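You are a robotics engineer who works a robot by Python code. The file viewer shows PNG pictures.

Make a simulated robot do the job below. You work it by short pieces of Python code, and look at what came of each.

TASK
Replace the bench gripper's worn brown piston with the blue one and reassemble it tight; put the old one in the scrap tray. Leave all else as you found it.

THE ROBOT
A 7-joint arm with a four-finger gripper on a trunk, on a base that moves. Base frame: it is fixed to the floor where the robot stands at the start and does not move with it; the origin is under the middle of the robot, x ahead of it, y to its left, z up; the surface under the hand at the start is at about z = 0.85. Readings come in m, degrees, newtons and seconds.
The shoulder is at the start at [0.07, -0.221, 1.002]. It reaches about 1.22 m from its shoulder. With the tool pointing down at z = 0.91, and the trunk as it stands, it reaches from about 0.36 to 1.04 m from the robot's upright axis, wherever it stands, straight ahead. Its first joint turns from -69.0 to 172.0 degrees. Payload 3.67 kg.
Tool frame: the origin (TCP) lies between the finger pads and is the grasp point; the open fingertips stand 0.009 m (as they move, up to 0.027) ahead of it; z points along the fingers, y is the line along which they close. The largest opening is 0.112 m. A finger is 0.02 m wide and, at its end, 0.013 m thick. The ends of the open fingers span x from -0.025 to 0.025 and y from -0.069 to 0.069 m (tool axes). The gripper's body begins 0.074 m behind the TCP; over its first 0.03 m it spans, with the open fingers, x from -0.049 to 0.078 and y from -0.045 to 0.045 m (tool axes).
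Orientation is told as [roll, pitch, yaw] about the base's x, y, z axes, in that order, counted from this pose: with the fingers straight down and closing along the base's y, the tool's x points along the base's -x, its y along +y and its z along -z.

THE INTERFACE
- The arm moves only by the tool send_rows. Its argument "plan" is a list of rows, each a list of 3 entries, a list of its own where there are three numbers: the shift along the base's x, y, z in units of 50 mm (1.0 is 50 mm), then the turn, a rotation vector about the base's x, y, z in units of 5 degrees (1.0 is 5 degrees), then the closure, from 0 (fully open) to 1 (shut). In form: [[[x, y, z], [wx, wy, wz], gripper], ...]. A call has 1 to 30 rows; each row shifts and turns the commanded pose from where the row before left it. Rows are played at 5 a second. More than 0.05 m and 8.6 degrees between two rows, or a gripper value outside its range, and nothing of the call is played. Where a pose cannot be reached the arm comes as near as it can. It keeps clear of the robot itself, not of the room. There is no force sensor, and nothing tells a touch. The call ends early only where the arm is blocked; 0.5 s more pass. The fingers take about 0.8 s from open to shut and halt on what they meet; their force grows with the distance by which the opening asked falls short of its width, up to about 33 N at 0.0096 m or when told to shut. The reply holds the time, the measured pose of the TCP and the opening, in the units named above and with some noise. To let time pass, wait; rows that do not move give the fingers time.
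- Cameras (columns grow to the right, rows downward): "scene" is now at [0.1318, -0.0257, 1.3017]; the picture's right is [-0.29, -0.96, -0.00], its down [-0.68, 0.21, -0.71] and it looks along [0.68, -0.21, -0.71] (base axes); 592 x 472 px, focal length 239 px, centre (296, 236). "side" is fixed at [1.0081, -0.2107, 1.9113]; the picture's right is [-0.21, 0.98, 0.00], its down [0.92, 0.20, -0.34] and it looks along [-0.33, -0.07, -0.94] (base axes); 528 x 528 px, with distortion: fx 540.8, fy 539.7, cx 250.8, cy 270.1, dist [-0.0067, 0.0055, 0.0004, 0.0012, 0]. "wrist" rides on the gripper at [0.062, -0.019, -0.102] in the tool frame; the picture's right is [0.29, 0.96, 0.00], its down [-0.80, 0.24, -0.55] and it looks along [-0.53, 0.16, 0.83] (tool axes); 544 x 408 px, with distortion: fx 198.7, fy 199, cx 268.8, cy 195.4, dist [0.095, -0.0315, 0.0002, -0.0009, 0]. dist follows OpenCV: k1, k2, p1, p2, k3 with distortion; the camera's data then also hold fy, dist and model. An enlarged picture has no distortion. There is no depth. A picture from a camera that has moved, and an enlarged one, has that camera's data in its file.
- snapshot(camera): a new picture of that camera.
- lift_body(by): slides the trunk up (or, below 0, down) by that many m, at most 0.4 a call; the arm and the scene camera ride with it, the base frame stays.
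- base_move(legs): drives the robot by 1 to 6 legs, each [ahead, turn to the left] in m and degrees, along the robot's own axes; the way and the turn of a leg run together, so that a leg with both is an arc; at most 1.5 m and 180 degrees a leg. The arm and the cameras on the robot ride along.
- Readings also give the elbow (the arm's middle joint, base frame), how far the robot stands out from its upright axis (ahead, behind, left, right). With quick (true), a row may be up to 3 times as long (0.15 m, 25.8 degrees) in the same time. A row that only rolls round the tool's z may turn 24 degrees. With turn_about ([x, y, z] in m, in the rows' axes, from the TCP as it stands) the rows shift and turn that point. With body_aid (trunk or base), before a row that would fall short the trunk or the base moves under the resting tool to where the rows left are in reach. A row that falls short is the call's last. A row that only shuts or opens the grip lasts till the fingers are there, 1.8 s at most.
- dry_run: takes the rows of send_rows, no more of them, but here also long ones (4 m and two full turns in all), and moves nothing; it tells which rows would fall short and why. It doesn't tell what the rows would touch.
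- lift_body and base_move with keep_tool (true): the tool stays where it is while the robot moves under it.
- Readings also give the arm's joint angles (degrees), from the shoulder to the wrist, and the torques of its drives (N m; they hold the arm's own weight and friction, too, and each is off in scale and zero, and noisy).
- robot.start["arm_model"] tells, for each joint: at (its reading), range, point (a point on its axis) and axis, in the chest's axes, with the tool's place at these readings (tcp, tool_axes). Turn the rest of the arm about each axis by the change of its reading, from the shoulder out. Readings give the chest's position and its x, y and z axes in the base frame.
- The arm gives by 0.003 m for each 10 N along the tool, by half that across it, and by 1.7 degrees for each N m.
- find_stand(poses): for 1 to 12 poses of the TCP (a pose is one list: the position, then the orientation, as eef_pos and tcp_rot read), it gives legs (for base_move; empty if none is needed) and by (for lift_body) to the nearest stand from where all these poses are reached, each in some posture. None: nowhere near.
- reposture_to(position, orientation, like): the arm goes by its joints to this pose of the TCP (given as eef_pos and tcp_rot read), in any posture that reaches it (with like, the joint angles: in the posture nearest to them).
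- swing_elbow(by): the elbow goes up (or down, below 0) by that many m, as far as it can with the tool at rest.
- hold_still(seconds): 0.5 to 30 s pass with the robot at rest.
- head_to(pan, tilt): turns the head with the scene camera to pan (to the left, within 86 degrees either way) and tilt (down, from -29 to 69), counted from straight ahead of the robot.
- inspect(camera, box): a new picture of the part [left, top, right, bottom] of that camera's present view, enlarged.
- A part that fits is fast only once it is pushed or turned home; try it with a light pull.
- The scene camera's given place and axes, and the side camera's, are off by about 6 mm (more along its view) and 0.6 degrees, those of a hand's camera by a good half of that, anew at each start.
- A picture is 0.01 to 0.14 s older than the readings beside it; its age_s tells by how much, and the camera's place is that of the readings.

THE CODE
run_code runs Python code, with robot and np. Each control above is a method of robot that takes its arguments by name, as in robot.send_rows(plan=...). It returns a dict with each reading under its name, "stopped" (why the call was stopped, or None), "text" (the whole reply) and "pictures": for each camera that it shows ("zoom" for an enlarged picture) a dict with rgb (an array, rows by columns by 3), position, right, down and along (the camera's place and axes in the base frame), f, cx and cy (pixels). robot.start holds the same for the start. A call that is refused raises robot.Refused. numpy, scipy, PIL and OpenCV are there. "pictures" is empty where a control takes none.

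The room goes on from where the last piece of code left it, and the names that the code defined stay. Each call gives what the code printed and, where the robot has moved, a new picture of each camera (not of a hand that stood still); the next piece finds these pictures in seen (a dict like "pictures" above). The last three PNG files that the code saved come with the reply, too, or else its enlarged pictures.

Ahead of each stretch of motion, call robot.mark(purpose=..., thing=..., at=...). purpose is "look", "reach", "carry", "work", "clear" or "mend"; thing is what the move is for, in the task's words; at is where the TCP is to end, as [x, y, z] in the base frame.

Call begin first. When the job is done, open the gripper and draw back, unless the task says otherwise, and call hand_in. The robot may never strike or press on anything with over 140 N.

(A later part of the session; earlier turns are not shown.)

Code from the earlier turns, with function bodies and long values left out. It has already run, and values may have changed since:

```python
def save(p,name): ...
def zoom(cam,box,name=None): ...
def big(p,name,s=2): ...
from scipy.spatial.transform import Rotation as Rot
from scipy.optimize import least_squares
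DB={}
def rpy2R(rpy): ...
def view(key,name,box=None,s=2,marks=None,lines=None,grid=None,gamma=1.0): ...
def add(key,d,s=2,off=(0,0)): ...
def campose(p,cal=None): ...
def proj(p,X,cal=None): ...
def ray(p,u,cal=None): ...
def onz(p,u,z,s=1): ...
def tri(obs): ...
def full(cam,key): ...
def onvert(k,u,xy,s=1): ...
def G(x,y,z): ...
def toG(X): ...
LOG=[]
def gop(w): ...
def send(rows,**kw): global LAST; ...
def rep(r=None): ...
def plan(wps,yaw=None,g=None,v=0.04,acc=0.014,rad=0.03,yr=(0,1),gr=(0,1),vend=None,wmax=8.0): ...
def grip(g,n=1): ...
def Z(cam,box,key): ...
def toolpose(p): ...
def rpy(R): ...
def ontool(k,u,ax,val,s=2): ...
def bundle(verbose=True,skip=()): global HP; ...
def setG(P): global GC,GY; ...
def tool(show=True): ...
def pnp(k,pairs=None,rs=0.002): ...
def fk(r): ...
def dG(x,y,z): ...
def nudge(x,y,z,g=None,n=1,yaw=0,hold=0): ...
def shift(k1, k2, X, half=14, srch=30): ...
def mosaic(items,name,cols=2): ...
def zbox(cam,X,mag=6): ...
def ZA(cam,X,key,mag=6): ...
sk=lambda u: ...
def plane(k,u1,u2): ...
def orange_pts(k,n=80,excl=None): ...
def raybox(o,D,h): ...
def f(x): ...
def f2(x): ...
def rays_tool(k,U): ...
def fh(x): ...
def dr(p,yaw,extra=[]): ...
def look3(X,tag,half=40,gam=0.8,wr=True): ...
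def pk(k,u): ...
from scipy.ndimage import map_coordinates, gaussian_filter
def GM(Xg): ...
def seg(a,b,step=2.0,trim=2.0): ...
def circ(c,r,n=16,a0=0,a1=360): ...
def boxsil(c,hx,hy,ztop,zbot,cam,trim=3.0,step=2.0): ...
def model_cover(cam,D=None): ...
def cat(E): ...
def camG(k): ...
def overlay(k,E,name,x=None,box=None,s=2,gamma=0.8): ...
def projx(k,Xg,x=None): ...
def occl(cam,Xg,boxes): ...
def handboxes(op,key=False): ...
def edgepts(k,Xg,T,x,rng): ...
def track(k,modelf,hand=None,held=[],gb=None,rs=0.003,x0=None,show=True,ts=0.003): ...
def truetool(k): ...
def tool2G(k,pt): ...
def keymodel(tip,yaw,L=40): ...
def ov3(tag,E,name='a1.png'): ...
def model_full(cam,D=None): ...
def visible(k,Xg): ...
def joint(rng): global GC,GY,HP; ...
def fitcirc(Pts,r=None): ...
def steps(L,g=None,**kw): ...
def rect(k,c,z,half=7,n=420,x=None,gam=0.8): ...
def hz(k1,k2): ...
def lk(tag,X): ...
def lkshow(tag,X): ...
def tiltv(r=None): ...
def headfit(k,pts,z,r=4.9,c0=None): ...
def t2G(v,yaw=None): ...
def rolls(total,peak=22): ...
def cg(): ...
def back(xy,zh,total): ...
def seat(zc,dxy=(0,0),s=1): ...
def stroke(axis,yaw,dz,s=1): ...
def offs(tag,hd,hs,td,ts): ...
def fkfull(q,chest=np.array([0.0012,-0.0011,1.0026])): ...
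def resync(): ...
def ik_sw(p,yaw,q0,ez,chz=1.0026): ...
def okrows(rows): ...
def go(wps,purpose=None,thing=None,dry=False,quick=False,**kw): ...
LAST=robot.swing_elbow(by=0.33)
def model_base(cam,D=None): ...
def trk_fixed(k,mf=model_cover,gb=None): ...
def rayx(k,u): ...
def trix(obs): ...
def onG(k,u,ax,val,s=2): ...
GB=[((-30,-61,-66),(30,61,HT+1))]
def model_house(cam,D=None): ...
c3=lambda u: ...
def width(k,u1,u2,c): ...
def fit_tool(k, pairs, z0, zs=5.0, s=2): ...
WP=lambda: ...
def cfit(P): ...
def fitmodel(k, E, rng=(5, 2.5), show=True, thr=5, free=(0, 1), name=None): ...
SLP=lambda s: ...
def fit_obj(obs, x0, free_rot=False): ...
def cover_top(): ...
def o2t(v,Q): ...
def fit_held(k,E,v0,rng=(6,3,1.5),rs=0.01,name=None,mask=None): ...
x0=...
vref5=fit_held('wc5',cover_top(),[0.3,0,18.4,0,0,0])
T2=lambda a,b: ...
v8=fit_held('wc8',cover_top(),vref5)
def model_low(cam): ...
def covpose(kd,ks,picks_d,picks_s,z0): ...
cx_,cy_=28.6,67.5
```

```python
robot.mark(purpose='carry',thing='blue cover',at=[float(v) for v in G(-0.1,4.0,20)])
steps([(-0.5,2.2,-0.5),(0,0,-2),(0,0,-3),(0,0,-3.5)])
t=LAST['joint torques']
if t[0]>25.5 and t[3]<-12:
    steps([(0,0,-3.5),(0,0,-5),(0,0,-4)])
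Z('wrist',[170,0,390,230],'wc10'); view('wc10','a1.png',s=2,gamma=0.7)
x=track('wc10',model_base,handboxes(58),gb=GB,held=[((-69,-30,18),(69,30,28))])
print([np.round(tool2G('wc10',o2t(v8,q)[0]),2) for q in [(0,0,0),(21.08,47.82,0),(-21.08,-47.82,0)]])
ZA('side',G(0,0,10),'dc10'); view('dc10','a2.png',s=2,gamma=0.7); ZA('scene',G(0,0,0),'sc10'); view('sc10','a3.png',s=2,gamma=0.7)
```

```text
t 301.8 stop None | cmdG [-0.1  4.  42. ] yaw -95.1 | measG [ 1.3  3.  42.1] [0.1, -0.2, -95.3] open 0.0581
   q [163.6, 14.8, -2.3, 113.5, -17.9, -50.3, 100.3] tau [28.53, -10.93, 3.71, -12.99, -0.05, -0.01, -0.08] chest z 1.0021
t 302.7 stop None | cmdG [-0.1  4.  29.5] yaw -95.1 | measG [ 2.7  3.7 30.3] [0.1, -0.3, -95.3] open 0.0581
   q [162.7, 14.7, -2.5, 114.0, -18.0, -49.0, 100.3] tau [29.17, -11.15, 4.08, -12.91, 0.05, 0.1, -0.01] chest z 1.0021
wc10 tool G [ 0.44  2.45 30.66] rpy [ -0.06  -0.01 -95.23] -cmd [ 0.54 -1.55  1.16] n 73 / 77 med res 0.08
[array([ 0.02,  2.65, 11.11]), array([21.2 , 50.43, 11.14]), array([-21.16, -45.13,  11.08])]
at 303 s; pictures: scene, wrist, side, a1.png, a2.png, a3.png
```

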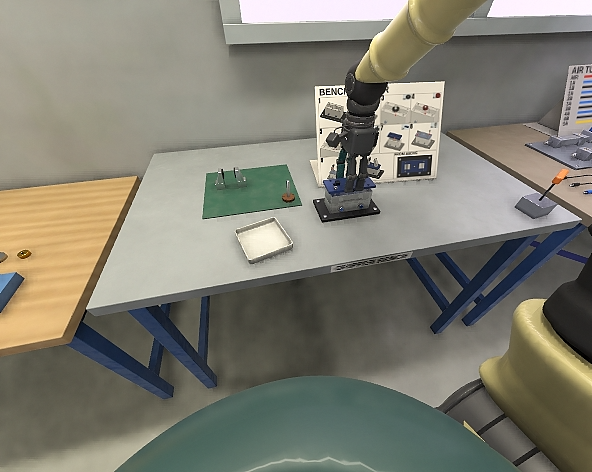

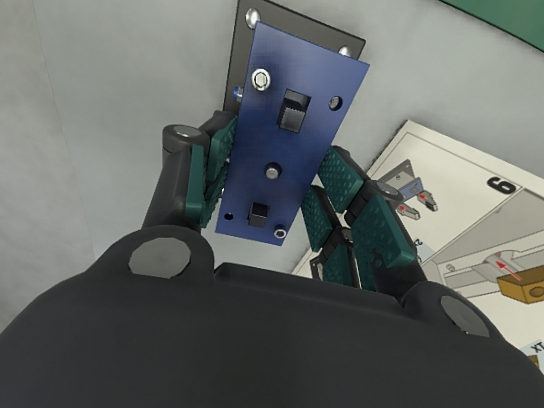

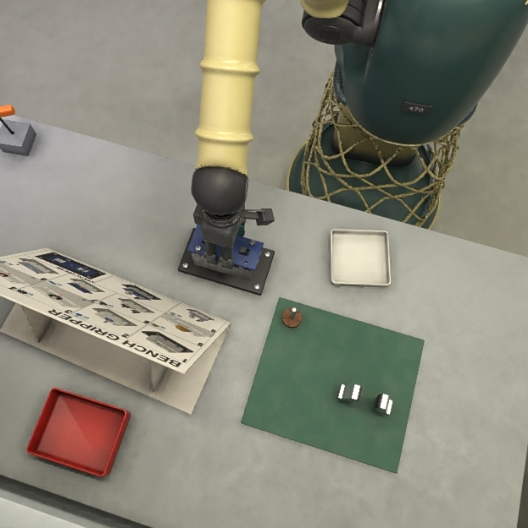

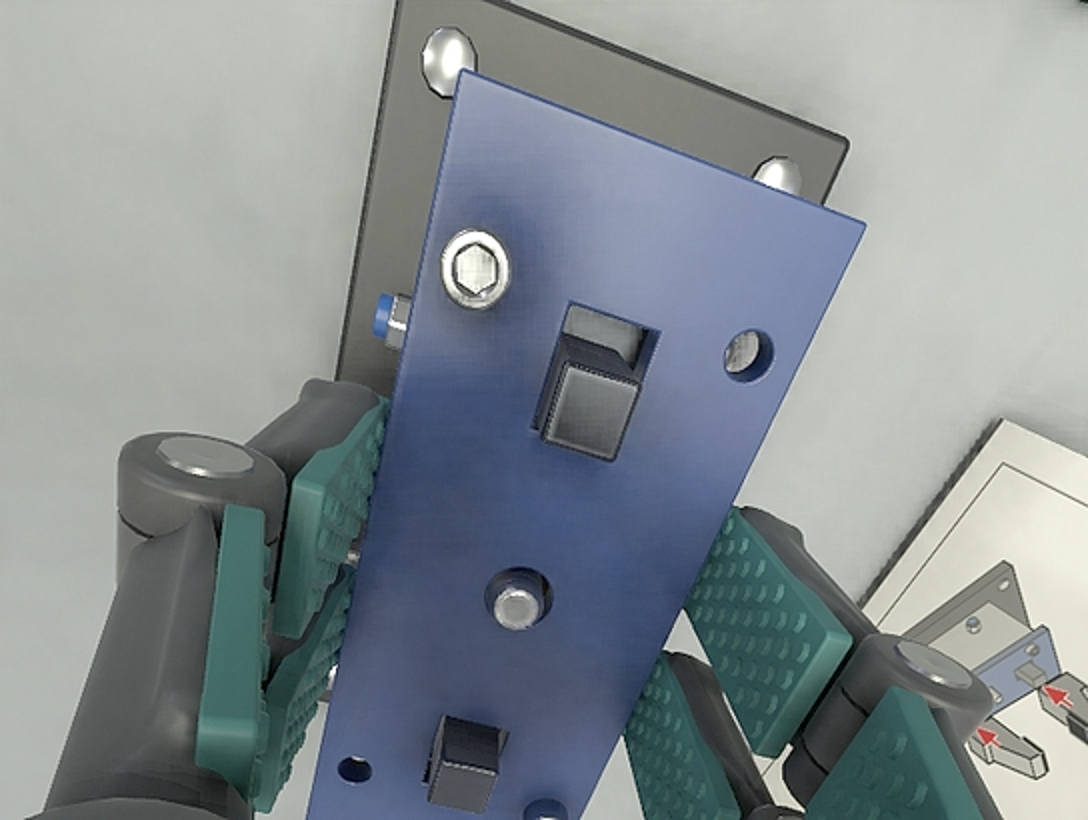

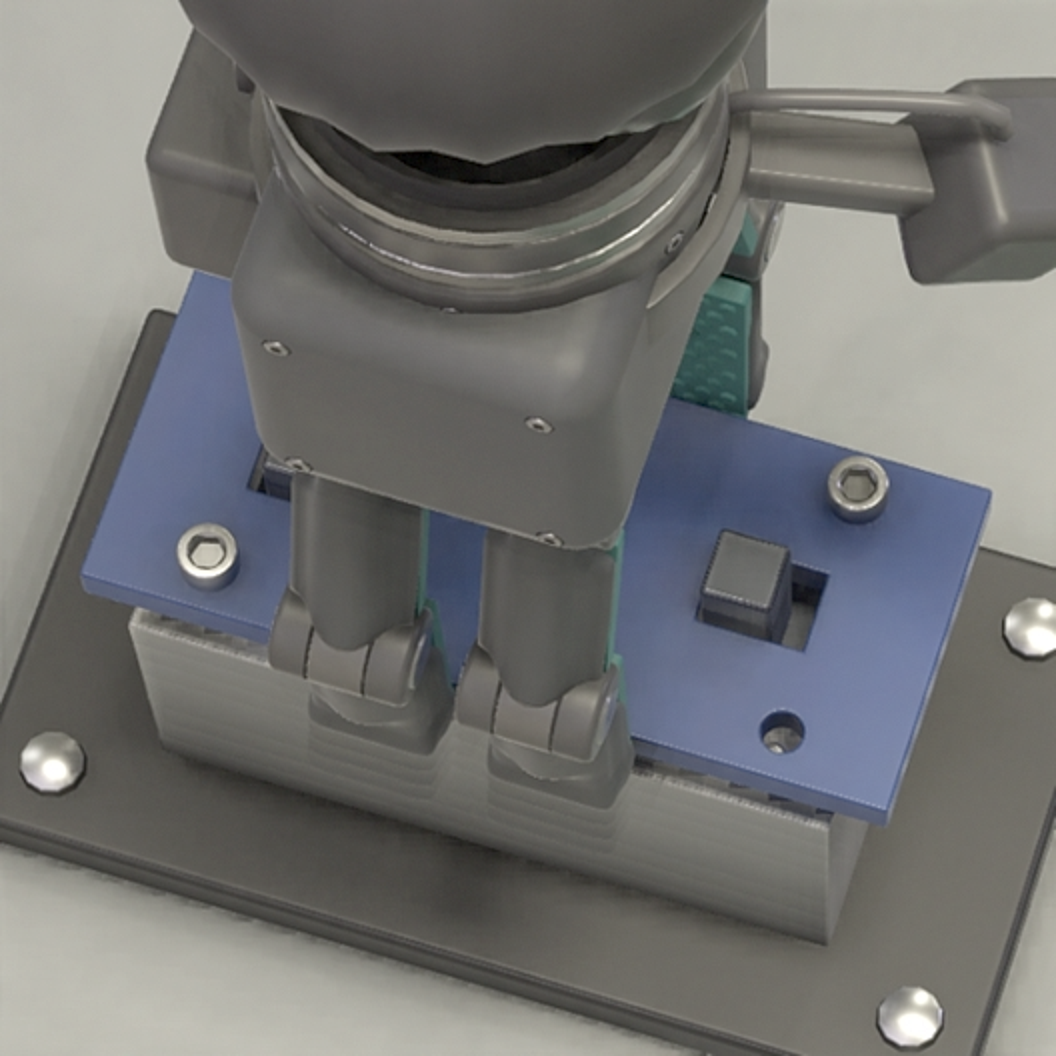

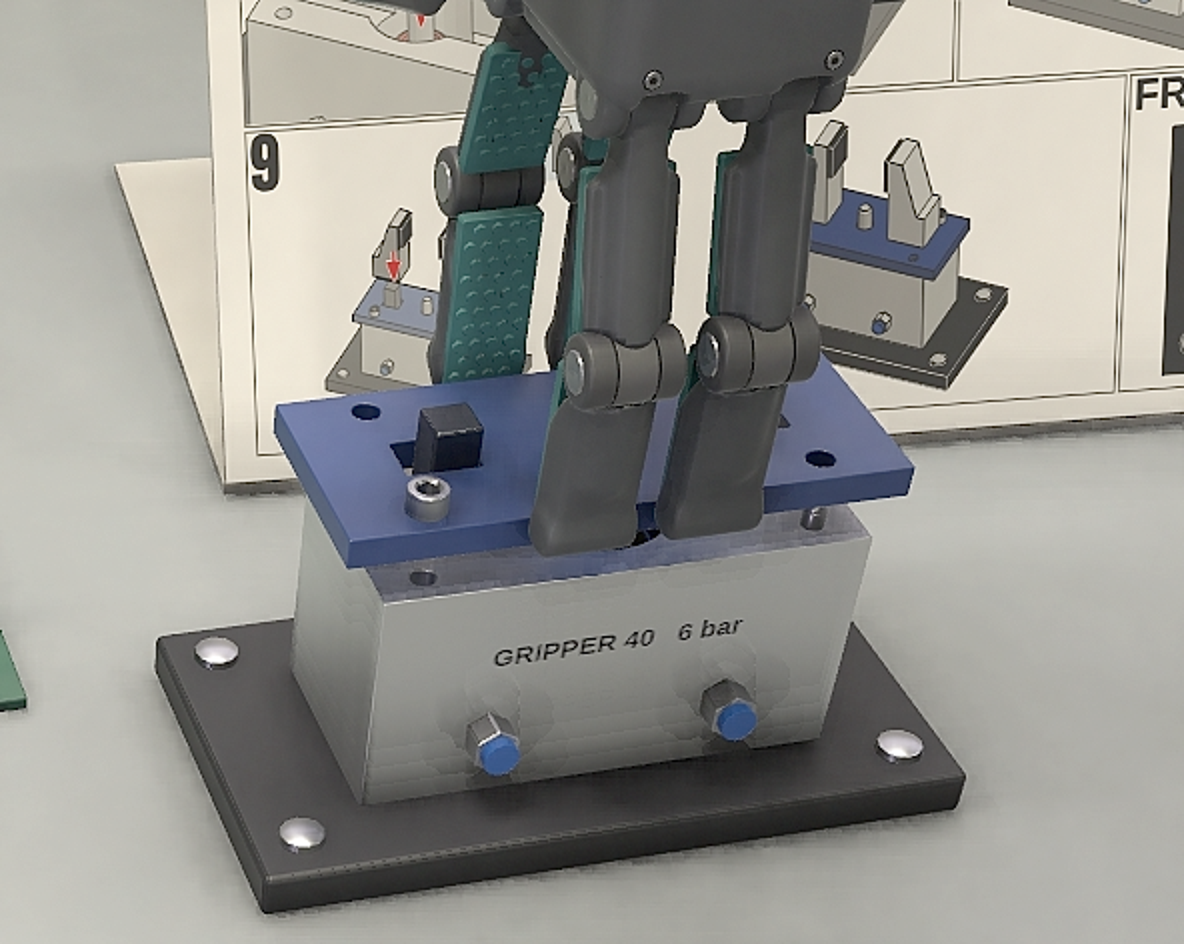

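```python
v=covpose('dc10','sc10',[((992,490),(-cx_,cy_,0)),((888,810),(cx_,cy_,0)),((81,576),(cx_,-cy_,0)),((782,732),(21.08,47.82,0))],
   [((275,406),(cx_,cy_,0)),((350,541),(-cx_,cy_,0)),((914,468),(-cx_,-cy_,0)),((366,412),(21.08,47.82,0)),((821,458),(-21.08,-47.82,0))],10)
print('post L',np.round(onG('wc10',(592,407),2,19.7),2),'rod',np.round(onG('wc10',(518,608),2,14.1),2))
```

```text
dc10 [0.81 0.1  0.55] [0. 0. 0.] 117 119 0.15
sc10 [-0.41 -0.02  0.02] [ 0. -0. -0.] 175 175 0.07
pos [0.66 1.54 9.48] yaw,rx,ry [0.08 0.   0.  ] rms 0.44
pos [0.64 1.54 9.44] yaw,rx,ry [0.06 0.12 0.17] rms 0.42
post L [-0.29 38.53 19.7 ] rod [-0.04  2.03 14.1 ]
at 303 s; pictures: none, as the robot has not moved
```

```python
steps([(-0.2,-1.3,-1),(0,0,-2),(0,0,-2),(0,0,-2)])
t=LAST['joint torques']
if t[0]>26 and t[3]<-11.5:
    steps([(0,0,-2),(0,0,-2),(0,0,0)])
Z('wrist',[170,0,390,230],'wc11'); view('wc11','a1.png',s=2,gamma=0.7)
ZA('side',G(0,0,10),'dc11'); view('dc11','a2.png',s=2,gamma=0.7); ZA('scene',G(0,0,0),'sc11'); view('sc11','a3.png',s=2,gamma=0.7)
```

```text
t 304.0 stop None | cmdG [-0.3  2.7 22.5] yaw -95.1 | measG [ 1.3  1.4 23.6] [0.1, -0.2, -95.3] open 0.0581
   q [162.3, 15.3, -2.4, 114.3, -18.9, -48.4, 100.9] tau [28.29, -11.38, 3.74, -12.81, -0.05, 0.02, -0.09] chest z 1.0018
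t 305.0 stop None | cmdG [-0.3  2.7 18.5] yaw -95.1 | measG [ 0.5  2.2 21.6] [0.1, -0.4, -95.2] open 0.0581
   q [162.1, 15.1, -2.4, 114.5, -18.9, -47.9, 101.0] tau [26.19, -7.35, 3.06, -11.87, 0.03, -0.07, -0.2] chest z 1.0019
at 305 s; pictures: scene, wrist, side, a1.png, a2.png, a3.png
```

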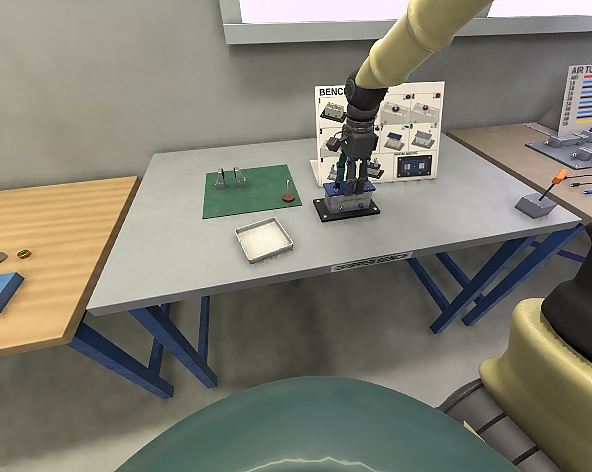

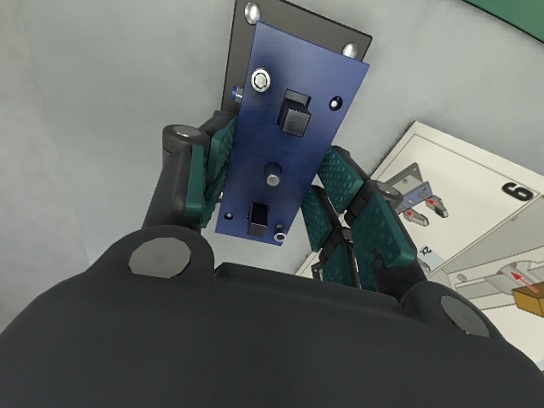

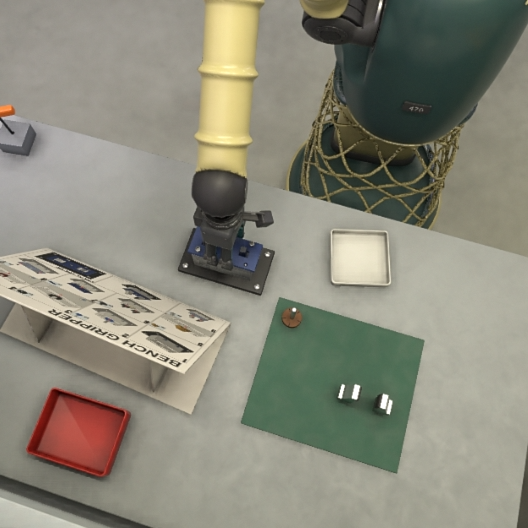

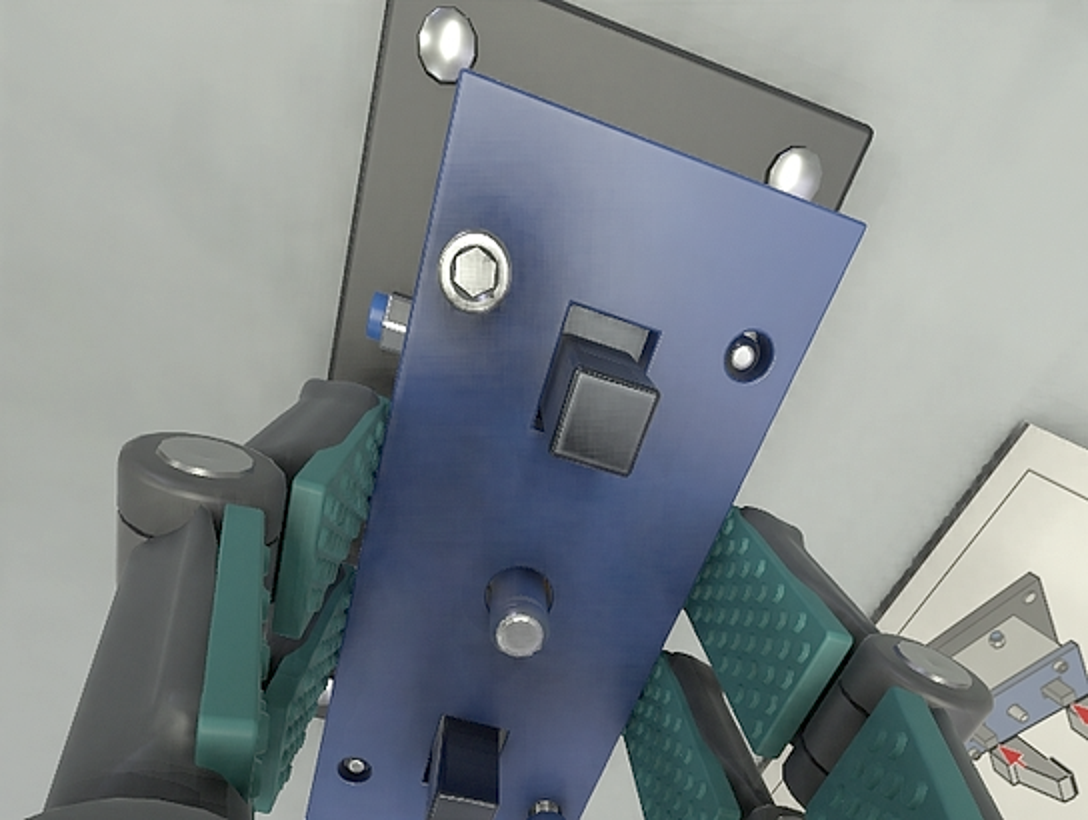

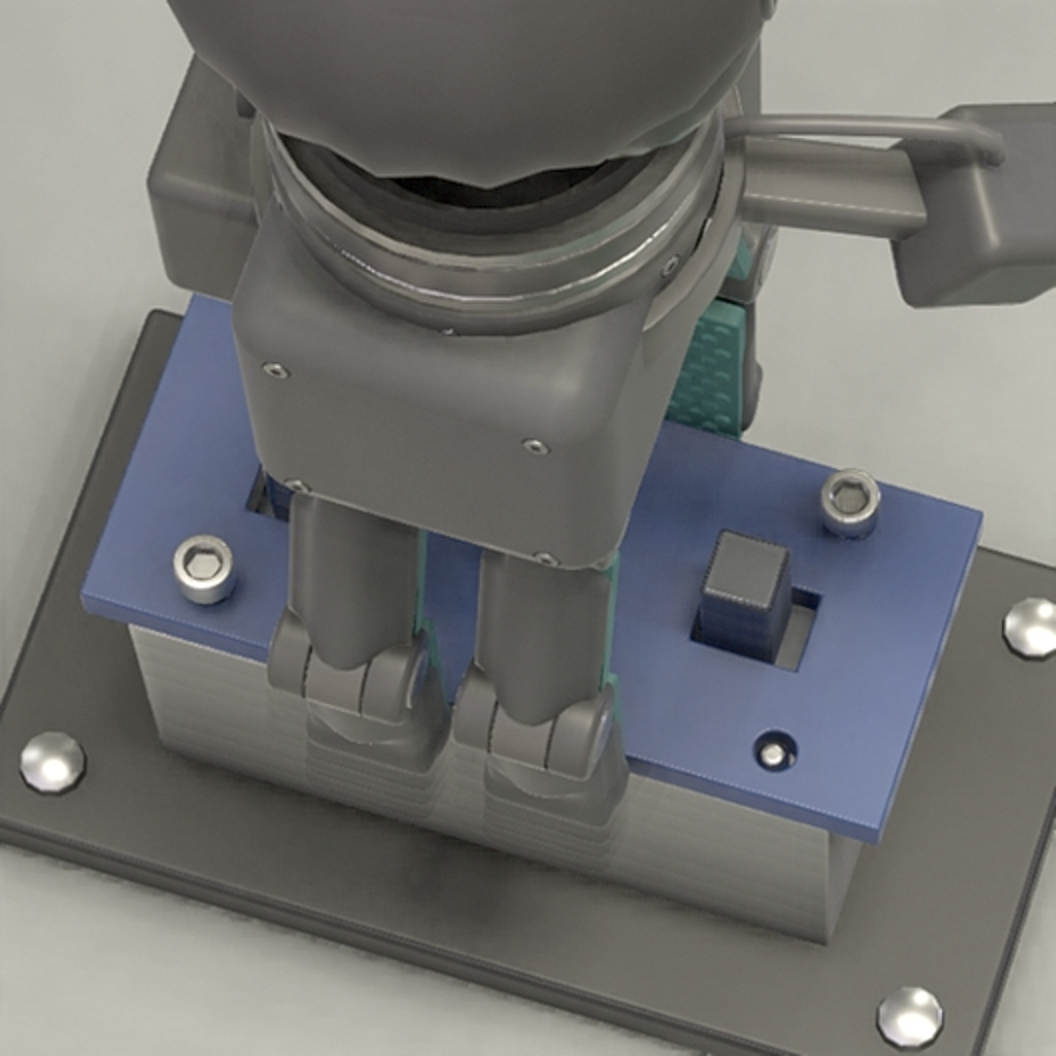

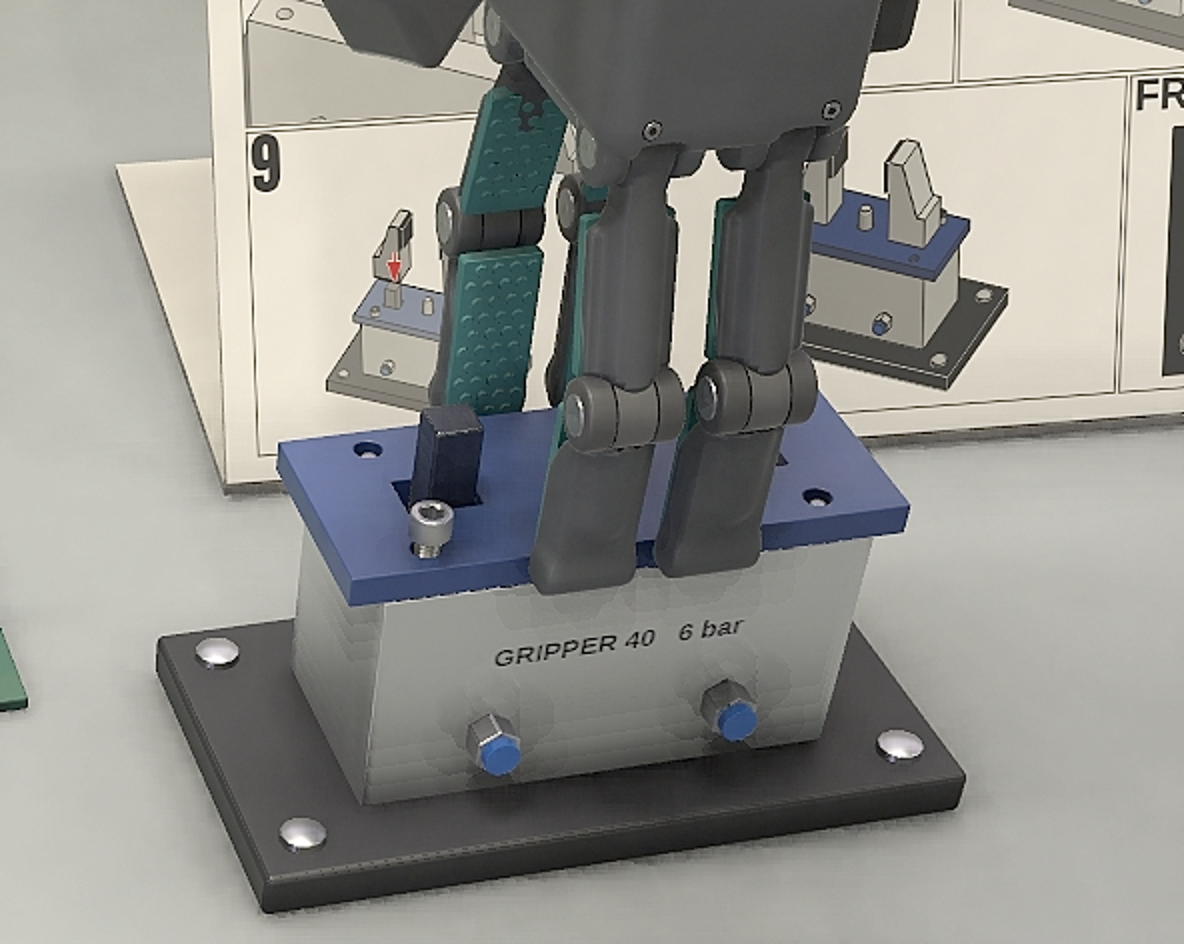

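```python
def covpose2(kd,ks,picks_d,picks_s,z0):
    DB[kd]['x']=np.array([-0.0001,0.00004,0,0,0,0]); trk_fixed(ks,model_base,GB+[((-30,-69,z0-9),(30,69,z0+1))])
    ob=[(kd,np.array(u)/2,q) for u,q in picks_d]+[(ks,np.array(u)/2,q) for u,q in picks_s]
    fit_obj(ob,(0,0,z0)); return fit_obj(ob,(0,0,z0),True)
v=covpose2('dc11','sc11',[((983,513),(-cx_,cy_,0)),((879,831),(cx_,cy_,0)),((81,596),(cx_,-cy_,0)),((775,751),(21.08,47.82,0))],
   [((278,443),(cx_,cy_,0)),((352,579),(-cx_,cy_,0)),((910,505),(-cx_,-cy_,0)),((368,450),(21.08,47.82,0)),((818,497),(-21.08,-47.82,0))],0)
print([k for k in DB if k[0] in 'ds'][:200])
```

```text
sc11 [-0.37  0.07 -0.02] [ 0. -0. -0.] 175 175 0.08
pos [ 0.    0.36 -0.48] yaw,rx,ry [-0.06  0.    0.  ] rms 0.41
pos [-0.02  0.36 -0.5 ] yaw,rx,ry [-0.08  0.08  0.17] rms 0.4
['s0', 'd0', 's0p', 'd0p', 's0k', 's1f', 's2', 's3', 's4', 'sm1', 'dm1', 'sm2', 'dm2', 'd1', 's5', 's6', 'd2', 'dk', 'sk', 'dk1', 'dk2', 'sk2', 'dk3', 'sk3', 'dk4', 'sk4', 'sA', 'dA', 'sB', 'dB', 'dC', 'sC', 'dD', 'sD', 'dE', 'sE', 'dF', 'sF', 'dG', 'sG', 'dH', 'sH', 'dI', 'sI', 'dJ', 'sJ', 'dK', 'sK', 'dL', 'sL', 'dM', 'sM', 'dN', 'sN', 'dO0', 'sO0', 'dO', 'sO', 'dP0', 'sP0', 'dP', 'sP', 'dQ', 'sQ', 'dR', 'sR', 'd3', 'dS', 'sS', 'dT', 'sT', 'dU', 'sU', 'dV0', 'sV0', 'dV', 'sV', 'dW0', 'sW0', 'dW', 'sW', 'dY', 'sY', 'dX', 'sX', 'dZ', 'sZ', 'da', 'sa', 'db', 'sb', 'sc1', 'sc2', 'dc2', 'sc4', 'd4', 'sl3', 'sr3', 'd5', 'sp3', 'sp4', 'dp4', 'sp5', 'sw1', 'sw2', 'dw3', 'ss1', 'dfull', 'sfull', 'ss3', 'ss4', 'sb1', 'sb2', 'sb3', 'db3', 'sb4', 'sb5', 'sb7', 'sa1', 'da1', 'sa1b', 'sa2', 'da3', 'sa4', 'sa5', 'da7', 'sa7', 'sp1', 'sw7', 'dl5', 'sl5', 'dr7', 'sr7', 'sr8', 'dl6', 'dl7', 'sl7', 'dl8', 'sl8', 'sl9', 'dc6', 'sc6', 'dc7', 'sc7', 'dc9', 'sc9', 'dc10', 'sc10', 'dc11', 'sc11']
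at 305 s; pictures: none, as the robot has not moved
```

```python
robot.mark(purpose='clear',thing='blue cover',at=[float(v) for v in G(-0.3,2.2,60)])
steps([(0,-0.7,1.3)]); grip(gop(72))
for i,(c,r) in enumerate(LOG):
    if 20<r['t']<170: print(i,r['t'],np.round(toG(c['p']),1),round(c['yaw'],1),round(c['g'],2),r['opening'],np.round(toG(r['eef_pos']),1),r['tcp_rot'],np.round(r['joint angles']).astype(int).tolist(),r['joint torques'][0],r['joint torques'][3],r['joint torques'][6])
```

```text
4.55 -0.04
15 30.7 [-137.5 -541.2   82.2] -68.3 0.59 0.0457 [-135.4 -541.    80.4] [-0.2, 0.1, -68.4] [158, 24, -58, 86, 8, -63, 4] 21.55 -14.44 -0.05
16 32.4 [-134.8 -537.2   51.2] -68.2 0.73 0.0301 [-132.3 -537.3   52.1] [0.2, 0.0, -68.4] [157, 25, -58, 88, 8, -60, 4] 22.23 -14.31 -0.04
17 32.9 [-134.8 -537.2   51.2] -68.2 1.0 0.0159 [-132.3 -537.8   51.7] [0.2, 0.1, -67.9] [157, 25, -57, 87, 8, -60, 3] 22.23 -14.05 0.0
18 34.6 [-134.8 -537.2  101.2] -68.2 1.0 0.0159 [-132.1 -536.9  102.2] [0.2, 0.1, -68.0] [159, 24, -58, 85, 8, -65, 4] 21.6 -15.32 -0.01
19 39.0 [ 21.  -47.8 134.7] -153.0 1.0 0.0159 [ 23.1 -47.4 137.2] [-0.2, 0.1, -153.1] [158, -14, -32, 104, 26, -65, 115] 30.8 -13.47 -0.08
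20 40.1 [ 20.7 -49.1 126.2] -153.0 1.0 0.0159 [ 22.  -47.8 131.8] [-0.3, 0.2, -153.0] [157, -13, -32, 105, 26, -64, 114] 25.61 -11.36 -0.03
21 41.2 [ 20.7 -49.1 126.2] -141.0 1.0 0.0159 [ 23.4 -48.  131.2] [-0.4, 0.1, -141.3] [158, -11, -30, 105, 22, -64, 105] 25.23 -10.03 0.09
22 43.0 [ 20.7 -49.1 126.2] -113.0 1.0 0.0159 [ 22.7 -49.3 128.1] [0.2, 0.3, -112.9] [161, -5, -24, 105, 14, -61, 84] 25.34 -12.24 -0.07
23 44.1 [ 20.7 -49.1 126.2] -97.0 1.0 0.0159 [ 23.  -49.2 129.3] [0.3, 0.7, -97.0] [163, -2, -21, 105, 9, -60, 73] 26.24 -12.25 -0.06
24 47.3 [ 19.4 -48.8 127. ] 123.0 1.0 0.0159 [ 22.6 -48.7 129.2] [-0.2, 0.5, 123.1] [162, 46, 24, 105, -50, -79, -95] 24.04 -9.27 0.08
25 48.6 [ 18.2 -49.6 127.3] 160.0 1.0 0.0159 [ 23.3 -49.5 129.5] [-0.3, 1.1, 160.2] [159, 51, 30, 106, -55, -83, -129] 24.0 -7.16 -0.12
26 53.2 [ 18.2 -49.6 133.8] -140.0 1.0 0.0159 [ 21.  -50.6 134.5] [0.0, -0.1, -140.0] [159, -11, -30, 105, 22, -63, 105] 29.68 -14.12 -0.12
27 55.3 [ 22.3 -46.2 127.6] -133.0 1.0 0.0159 [ 24.4 -47.3 132.9] [0.0, 0.1, -133.4] [159, -10, -28, 104, 20, -63, 100] 23.1 -9.25 -0.11
28 57.3 [ 23.3 -46.  132.6] -144.0 1.0 0.0159 [ 24.4 -45.4 131.6] [0.2, -0.1, -143.8] [158, -12, -30, 104, 22, -64, 108] 30.26 -13.37 -0.01
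29 58.9 [ 23.3 -46.  128.3] -129.0 1.0 0.0159 [ 26.1 -44.4 128.7] [-0.2, -0.4, -129.1] [160, -9, -27, 104, 18, -62, 97] 27.22 -13.4 0.0
30 62.6 [ 20.9 -48.  128.6] 160.0 1.0 0.0159 [ 22.8 -47.7 130.5] [-0.3, 0.0, 159.9] [158, 50, 31, 105, -54, -84, -129] 25.86 -9.74 0.01
31 67.0 [ 22.9 -46.4 133.5] -144.0 1.0 0.0159 [ 24.  -46.1 133.3] [0.0, 0.1, -144.2] [159, -11, -30, 104, 22, -64, 109] 29.62 -13.71 -0.05
32 68.5 [ 22.7 -46.5 129.2] -129.0 1.0 0.0159 [ 25.7 -44.8 130.8] [0.0, -0.4, -129.1] [160, -8, -27, 104, 18, -62, 98] 28.54 -14.35 0.08
33 72.2 [ 20.9 -48.  129.5] 160.0 1.0 0.0159 [ 22.8 -49.4 130.8] [-0.1, 0.2, 160.3] [158, 50, 31, 105, -54, -84, -129] 24.52 -8.18 -0.05
34 76.4 [ 22.5 -46.6 134.5] -144.0 1.0 0.0159 [ 25.6 -48.  134.4] [-0.1, -0.2, -143.8] [159, -11, -30, 104, 22, -64, 109] 30.42 -14.35 -0.09
35 78.1 [ 22.5 -46.6 130. ] -129.0 1.0 0.0159 [ 24.  -47.1 131. ] [-0.2, 0.1, -129.0] [160, -8, -26, 104, 18, -62, 98] 26.83 -13.89 -0.03
36 81.8 [ 20.9 -48.  130.4] 160.0 1.0 0.0159 [ 22.4 -49.3 132.4] [-0.2, 0.4, 160.5] [158, 50, 31, 105, -54, -84, -129] 23.85 -8.39 -0.01
37 86.4 [ 22.4 -46.5 135.3] -144.0 1.0 0.0159 [ 23.9 -45.4 135.8] [0.0, 0.1, -143.5] [159, -10, -29, 104, 21, -63, 109] 29.36 -14.44 -0.04
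38 87.8 [ 22.4 -46.5 130.9] -129.0 1.0 0.0159 [ 24.3 -46.2 132.7] [-0.1, 0.0, -129.0] [160, -8, -26, 104, 17, -62, 98] 27.49 -13.21 0.06
39 91.7 [ 20.9 -48.  131.3] 160.0 1.0 0.0159 [ 23.8 -48.1 133.2] [-0.1, 0.0, 160.1] [158, 50, 31, 104, -54, -84, -129] 25.05 -8.3 0.01
40 92.5 [ 20.9 -48.  139.3] 160.0 1.0 0.0159 [ 22.4 -47.3 138.9] [-0.2, 0.0, 160.1] [158, 50, 31, 104, -53, -85, -129] 26.49 -10.27 0.02
41 96.3 [-20.1  49.2 134.5] -128.0 1.0 0.0159 [-18.6  50.  133.3] [-0.1, 0.1, -127.9] [169, 22, 10, 112, -26, -63, 146] 24.34 -13.7 -0.08
42 96.9 [-19.5  48.2 133.2] -128.0 1.0 0.0159 [-18.6  49.3 134.4] [-0.1, 0.2, -127.8] [169, 22, 9, 112, -26, -63, 146] 23.82 -13.61 -0.09
43 98.5 [-19.5  48.2 127.6] -113.0 1.0 0.0159 [-18.1  48.3 128.8] [-0.1, 0.1, -113.3] [168, 26, 12, 112, -30, -65, 135] 22.36 -12.8 -0.05
44 99.0 [-19.8  48.1 127.6] -109.0 1.0 0.0159 [-18.1  48.  128.8] [-0.1, 0.3, -108.9] [168, 26, 13, 112, -31, -65, 132] 22.87 -12.34 -0.05
45 99.5 [-20.1  48.  127.6] -105.0 1.0 0.0159 [-17.8  47.9 128.8] [-0.2, 0.3, -105.2] [168, 27, 14, 112, -32, -66, 129] 23.06 -12.61 0.12
46 100.1 [-20.4  47.9 127.6] -101.0 1.0 0.0159 [-18.5  48.  129.5] [-0.2, 0.8, -101.2] [167, 29, 15, 112, -33, -66, 126] 22.89 -11.86 0.01
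47 103.7 [-20.9  47.8 128. ] 160.0 1.0 0.0159 [-19.9  47.3 129.9] [-0.4, -0.1, 160.0] [140, 56, 60, 112, -60, -93, -110] 25.73 -6.61 0.01
48 108.2 [-19.8  47.9 132.9] -144.0 1.0 0.0159 [-16.5  48.2 133.1] [0.0, 0.0, -143.9] [170, 19, 7, 111, -22, -62, 158] 23.4 -13.39 -0.04
49 109.0 [-21.6  48.3 132.9] -144.0 1.0 0.0159 [-17.2  47.1 133. ] [0.0, 0.1, -143.9] [170, 19, 7, 111, -23, -62, 159] 23.09 -13.68 -0.08
50 110.7 [-21.6  48.3 128.4] -129.0 1.0 0.0159 [-17.8  49.6 129.1] [-0.3, 0.0, -129.0] [169, 23, 10, 112, -27, -64, 148] 23.07 -12.23 -0.02
51 114.5 [-20.9  47.8 128.8] 160.0 1.0 0.0159 [-19.2  47.4 131.3] [-0.3, -0.4, 160.1] [139, 56, 61, 112, -60, -94, -110] 27.26 -8.18 0.04
52 118.8 [-21.3  49.  133.7] -144.0 1.0 0.0159 [-18.4  49.4 133.6] [-0.2, -0.1, -143.7] [170, 20, 8, 111, -24, -63, 160] 24.91 -13.86 -0.05
53 120.4 [-21.3  49.  129.2] -129.0 1.0 0.0159 [-19.8  49.7 130.3] [0.3, -0.2, -128.7] [169, 23, 11, 112, -28, -64, 149] 22.13 -12.49 -0.02
54 124.1 [-21.   48.2 129.6] 160.0 1.0 0.0159 [-19.2  49.  131.7] [-0.2, -0.4, 160.1] [139, 56, 62, 112, -61, -94, -110] 27.26 -7.46 0.01
55 128.7 [-21.3  48.7 134.5] -144.0 1.0 0.0159 [-18.3  49.3 134.7] [0.0, 0.3, -144.0] [170, 21, 8, 112, -24, -62, 161] 23.61 -13.64 -0.04
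56 130.2 [-21.3  48.7 130. ] -129.0 1.0 0.0159 [-18.1  49.1 132.3] [-0.1, -0.2, -129.3] [169, 24, 11, 112, -29, -64, 150] 22.22 -12.34 0.11
57 133.9 [-21.1  48.2 130.5] 160.0 1.0 0.0159 [-19.7  49.  132.4] [-0.3, -0.3, 160.2] [139, 56, 62, 112, -61, -94, -110] 27.96 -7.27 0.06
58 138.4 [-21.3  48.7 135.4] -144.0 1.0 0.0159 [-18.8  49.6 133. ] [0.0, -0.2, -143.6] [170, 21, 9, 111, -25, -63, 161] 24.27 -14.13 -0.07
59 140.1 [-21.3  48.7 130.9] -129.0 1.0 0.0159 [-17.9  49.6 133.2] [-0.3, -0.6, -129.1] [168, 24, 12, 111, -29, -65, 150] 22.59 -12.35 -0.03
60 143.8 [-21.1  48.2 131.3] 160.0 1.0 0.0159 [-17.8  48.2 132.5] [-0.3, -0.4, 160.3] [139, 56, 63, 111, -60, -94, -110] 27.13 -7.21 0.11
61 144.7 [-21.7  49.  142.3] 160.0 1.0 0.0159 [-18.5  49.6 142.6] [-0.2, -0.2, 160.3] [139, 56, 63, 111, -60, -95, -110] 29.14 -8.15 -0.01
62 147.7 [-134.8 -537.2   92.2] -68.2 1.0 0.0159 [ -79.7 -277.8  174.1] [0.1, 0.0, 26.3] [170, 80, 40, 103, -72, -115, -5] 16.98 -3.64 0.0
63 150.1 [  56.7 -314.1  120.2] -10.0 1.0 0.0159 [  58.3 -313.1  121.1] [0.1, -0.5, -10.0] [150, 69, 42, 86, -73, -101, 20] 25.78 -4.42 -0.03
64 156.6 [-134.8 -537.2   91.2] -68.2 1.0 0.0159 [-133.6 -534.6   92.7] [0.2, 0.0, -68.1] [159, 24, -58, 86, 7, -63, 4] 22.1 -14.95 -0.02
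65 158.1 [-133.9 -539.7   82.2] -68.2 1.0 0.0159 [-132.7 -537.1   83.2] [0.1, -0.1, -68.1] [158, 24, -58, 86, 7, -63, 4] 22.28 -14.87 -0.06
66 159.4 [-134.2 -539.7   51. ] -68.2 1.0 0.0159 [-132.5 -537.    51.1] [-0.1, -0.2, -68.1] [157, 25, -57, 88, 7, -59, 4] 22.24 -14.32 0.0
67 160.0 [-134.2 -539.7   51. ] -68.2 0.64 0.0401 [-133.3 -535.6   52.2] [-0.1, -0.2, -68.1] [157, 25, -57, 88, 7, -59, 4] 22.58 -14.79 -0.03
68 164.5 [ 0.  0. 19.] -95.1 0.32 0.0759 [ 0.5  4.5 18.3] [-0.1, 0.0, -95.1] [155, -14, -24, 115, 28, -51, 58] 31.16 -11.71 -0.04
69 165.4 [ 1.2 -0.  19. ] -95.1 0.46 0.0608 [ 3.5  1.2 18.9] [-0.1, 0.1, -95.1] [155, -13, -24, 114, 28, -51, 58] 30.66 -11.51 -0.01
70 166.0 [ 0.1  0.3 19.7] -95.1 0.46 0.0608 [ 2.3  2.  19.1] [-0.1, 0.1, -95.1] [155, -13, -24, 114, 28, -51, 58] 30.24 -12.06 -0.01
71 167.1 [ 0.1  0.3 19.7] -95.1 1.0 0.0578 [ 1.8  1.7 19. ] [-0.1, 0.1, -95.1] [155, -13, -24, 114, 28, -51, 58] 30.26 -11.8 -0.14
72 168.3 [ 0.1  0.3 29.7] -95.1 1.0 0.0578 [ 2.7  1.  29.1] [-0.2, 0.1, -95.1] [156, -14, -25, 114, 28, -52, 59] 31.91 -13.09 -0.03
at 306 s; pictures: scene, wrist, side
```

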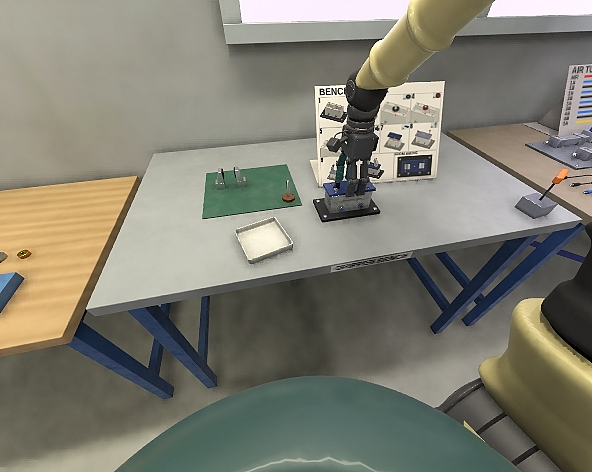

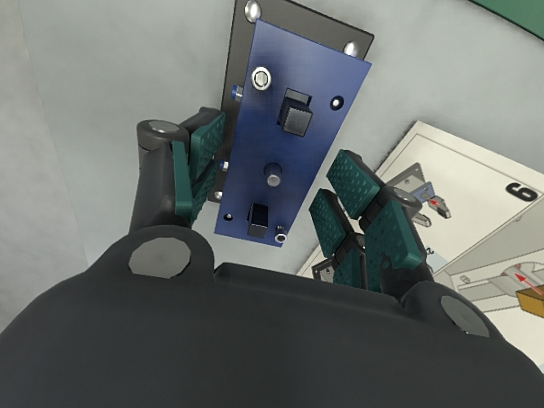

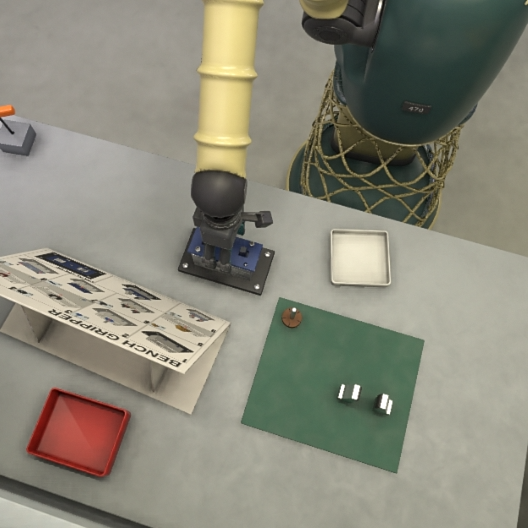

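```python
c=cg()
W=[G(c[0],c[1],75),G(-60,-250,115),G(-135.5,-540,115),G(-135.5,-540,82)]
rows=plan(W,yaw=-68.2,g=gop(45),v=0.045,acc=0.013,rad=0.03,yr=(0.1,0.8),gr=(0.2,0.7))
print(len(rows)); print(robot.dry_run(plan=rows)['text'])
X=G(-134,-539,20)
ZA('scene',X,'sk7'); ZA('side',X,'dk7')
mosaic([('sk7',None,1,1),('sk',None,1,1),('dk7',None,1,1),('dk',None,1,1)],'a1.png')
mosaic([(k,None,1,0.8) for k in ('wk1','wk2','wk3','wk6') if k in DB],'a2.png')
for k in DB:
    if k.startswith('wk'): print(k,np.round(toG(DB[k]['cmd']['p']),1),DB[k]['cmd']['yaw'],DB[k]['meas'][2],DB[k]['f'])
```

```text
18
every row is in reach
wk1 [-137.5 -541.2   82.2] -68.30000000000001 0.0457 423.6
wk2 [-134.8 -537.2   51.2] -68.20000000000002 0.0301 367.4
wk3 [-134.8 -537.2   51.2] -68.20000000000002 0.0159 367.4
wk4 [-134.8 -537.2  101.2] -68.20000000000002 0.0159 834.5
wk5 [-134.8 -537.2  101.2] -68.20000000000002 0.0159 2845.0
wk6 [-134.2 -539.7   51. ] -68.20000000000002 0.0401 367.4
at 306 s; pictures: scene, wrist, side, a1.png, a2.png
```

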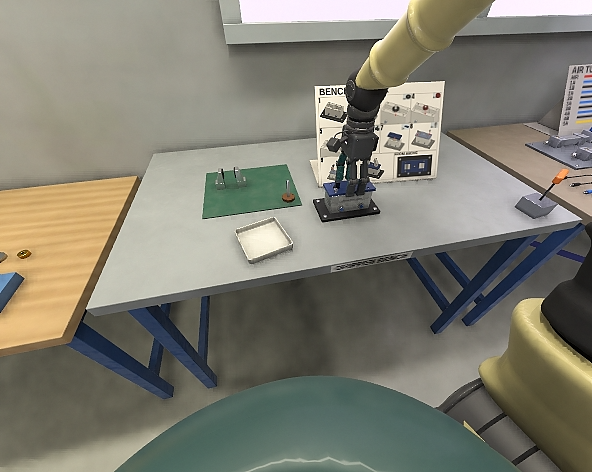

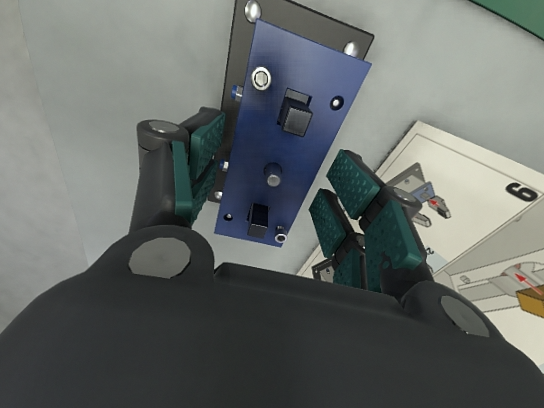

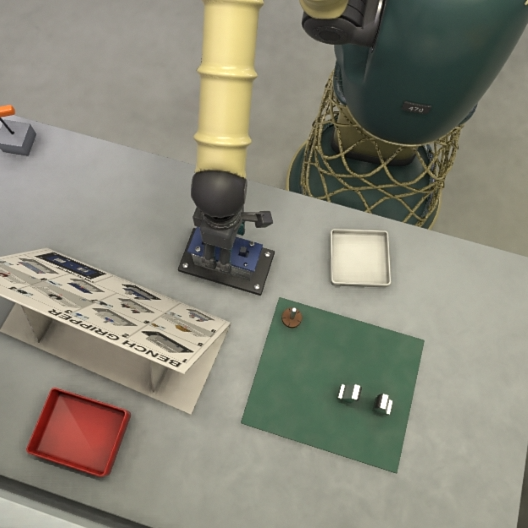

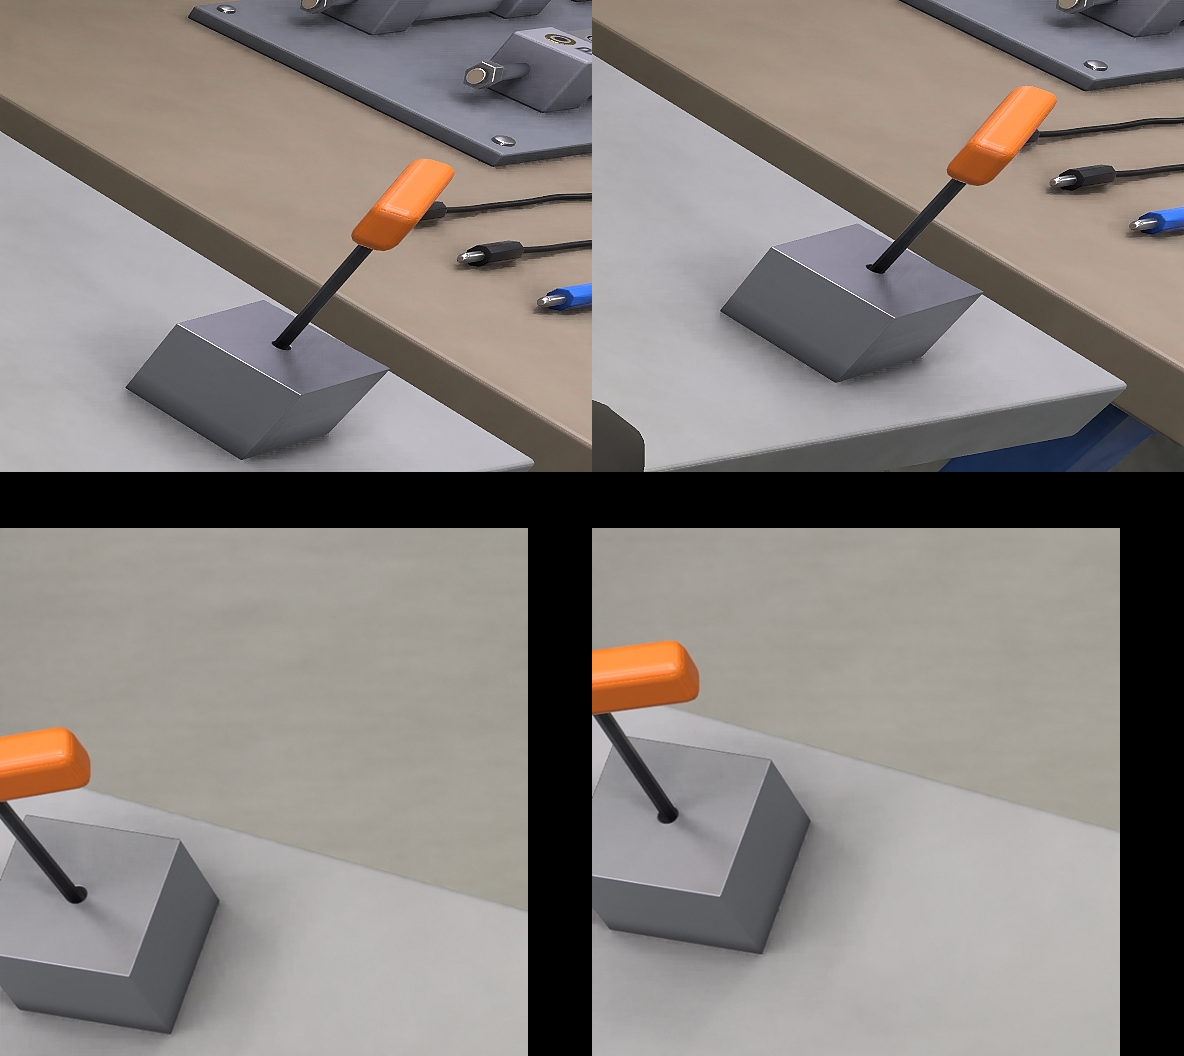

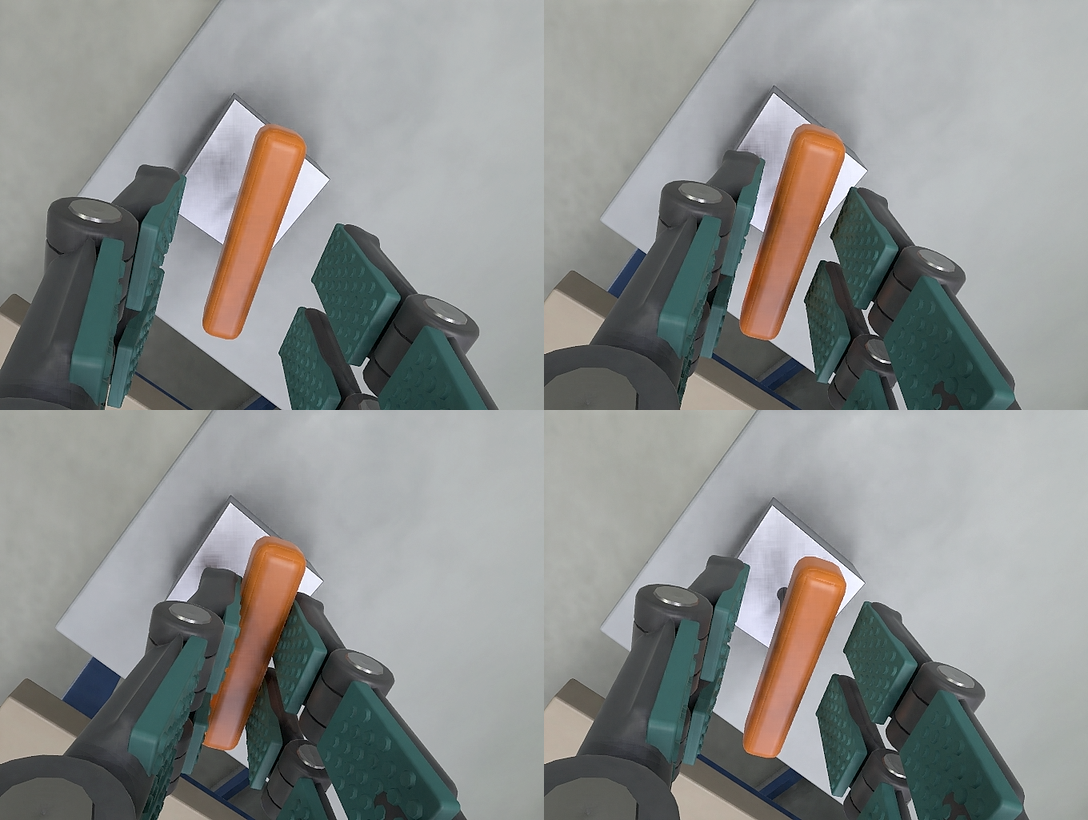

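```python
def shaftline(k,a,b,hw=9,n=25):
    p=DB[k]; im=np.asarray(p['rgb']).astype(float).mean(2); a=np.array(a,float); b=np.array(b,float); t=(b-a)/np.linalg.norm(b-a); nn=np.array([-t[1],t[0]])
    s=np.arange(-hw,hw+0.01,0.25); C=[];Wd=[]
    for f in np.linspace(0,1,n):
        c=a+f*(b-a); Q=c+s[:,None]*nn; pr=map_coordinates(im,[Q[:,1]-0.5,Q[:,0]-0.5],order=1,mode='nearest'); g=np.gradient(gaussian_filter(pr,1.5))
        h=len(s)//2; i0=np.argmin(g[:h]); i1=h+np.argmax(g[h:]); C.append(c+(s[i0]+s[i1])/2*nn); Wd.append(s[i1]-s[i0])
    C=np.array(C); Wd=np.array(Wd); ok=np.abs(Wd-np.median(Wd))<1.5; C=C[ok]; m=C.mean(0); d=np.linalg.svd(C-m)[2][0]
    o,d0=rayx(k,m-d*30); _,d1=rayx(k,m+d*30); N=np.cross(d0,d1); print(k,'n',ok.sum(),'w',np.median(Wd),'res',np.round(np.std((C-m)@np.array([-d[1],d[0]])),2)); return o,N/np.linalg.norm(N)
def axis3(pl,zs):
    out=[]
    for z in zs:
        A=np.array([N[:2] for o,N in pl]); b=np.array([N@o-N[2]*G(0,0,z)[2] for o,N in pl]); xy=np.linalg.lstsq(A,b,rcond=None)[0]; out.append(toG(np.r_[xy,G(0,0,z)[2]]))
    return np.array(out)
new=[shaftline('sk7',(291,338),(362,253),hw=12),shaftline('dk7',(66,883-528),(10,813-528),hw=12)]
old=[shaftline('sk',(884-592,260),(953-592,188),hw=12),shaftline('dk',(660-592,806-528),(606-592,725-528),hw=12)]
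A=axis3(new,[-75,-40,35,51]);B=axis3(old,[-75,-40,35,51]); print(A);print(B)
for M in (A,B): d=M[-1]-M[0]; print('lean deg',np.degrees(d[:2]/d[2]))
```

```text
sk7 n 25 w 14.0 res 0.07
dk7 n 25 w 15.5 res 0.08
sk n 25 w 13.75 res 0.08
dk n 25 w 15.5 res 0.08
[[-134.786  -533.9766  -75.    ]
 [-133.8905 -535.4708  -40.    ]
 [-131.9715 -538.6725   35.    ]
 [-131.5621 -539.3556   51.    ]]
[[-134.8782 -534.7888  -75.    ]
 [-135.6778 -534.9181  -40.    ]
 [-137.3913 -535.1953   35.    ]
 [-137.7568 -535.2544   51.    ]]
lean deg [ 1.466 -2.446]
lean deg [-1.309  -0.2117]
at 306 s; pictures: none, as the robot has not moved
```

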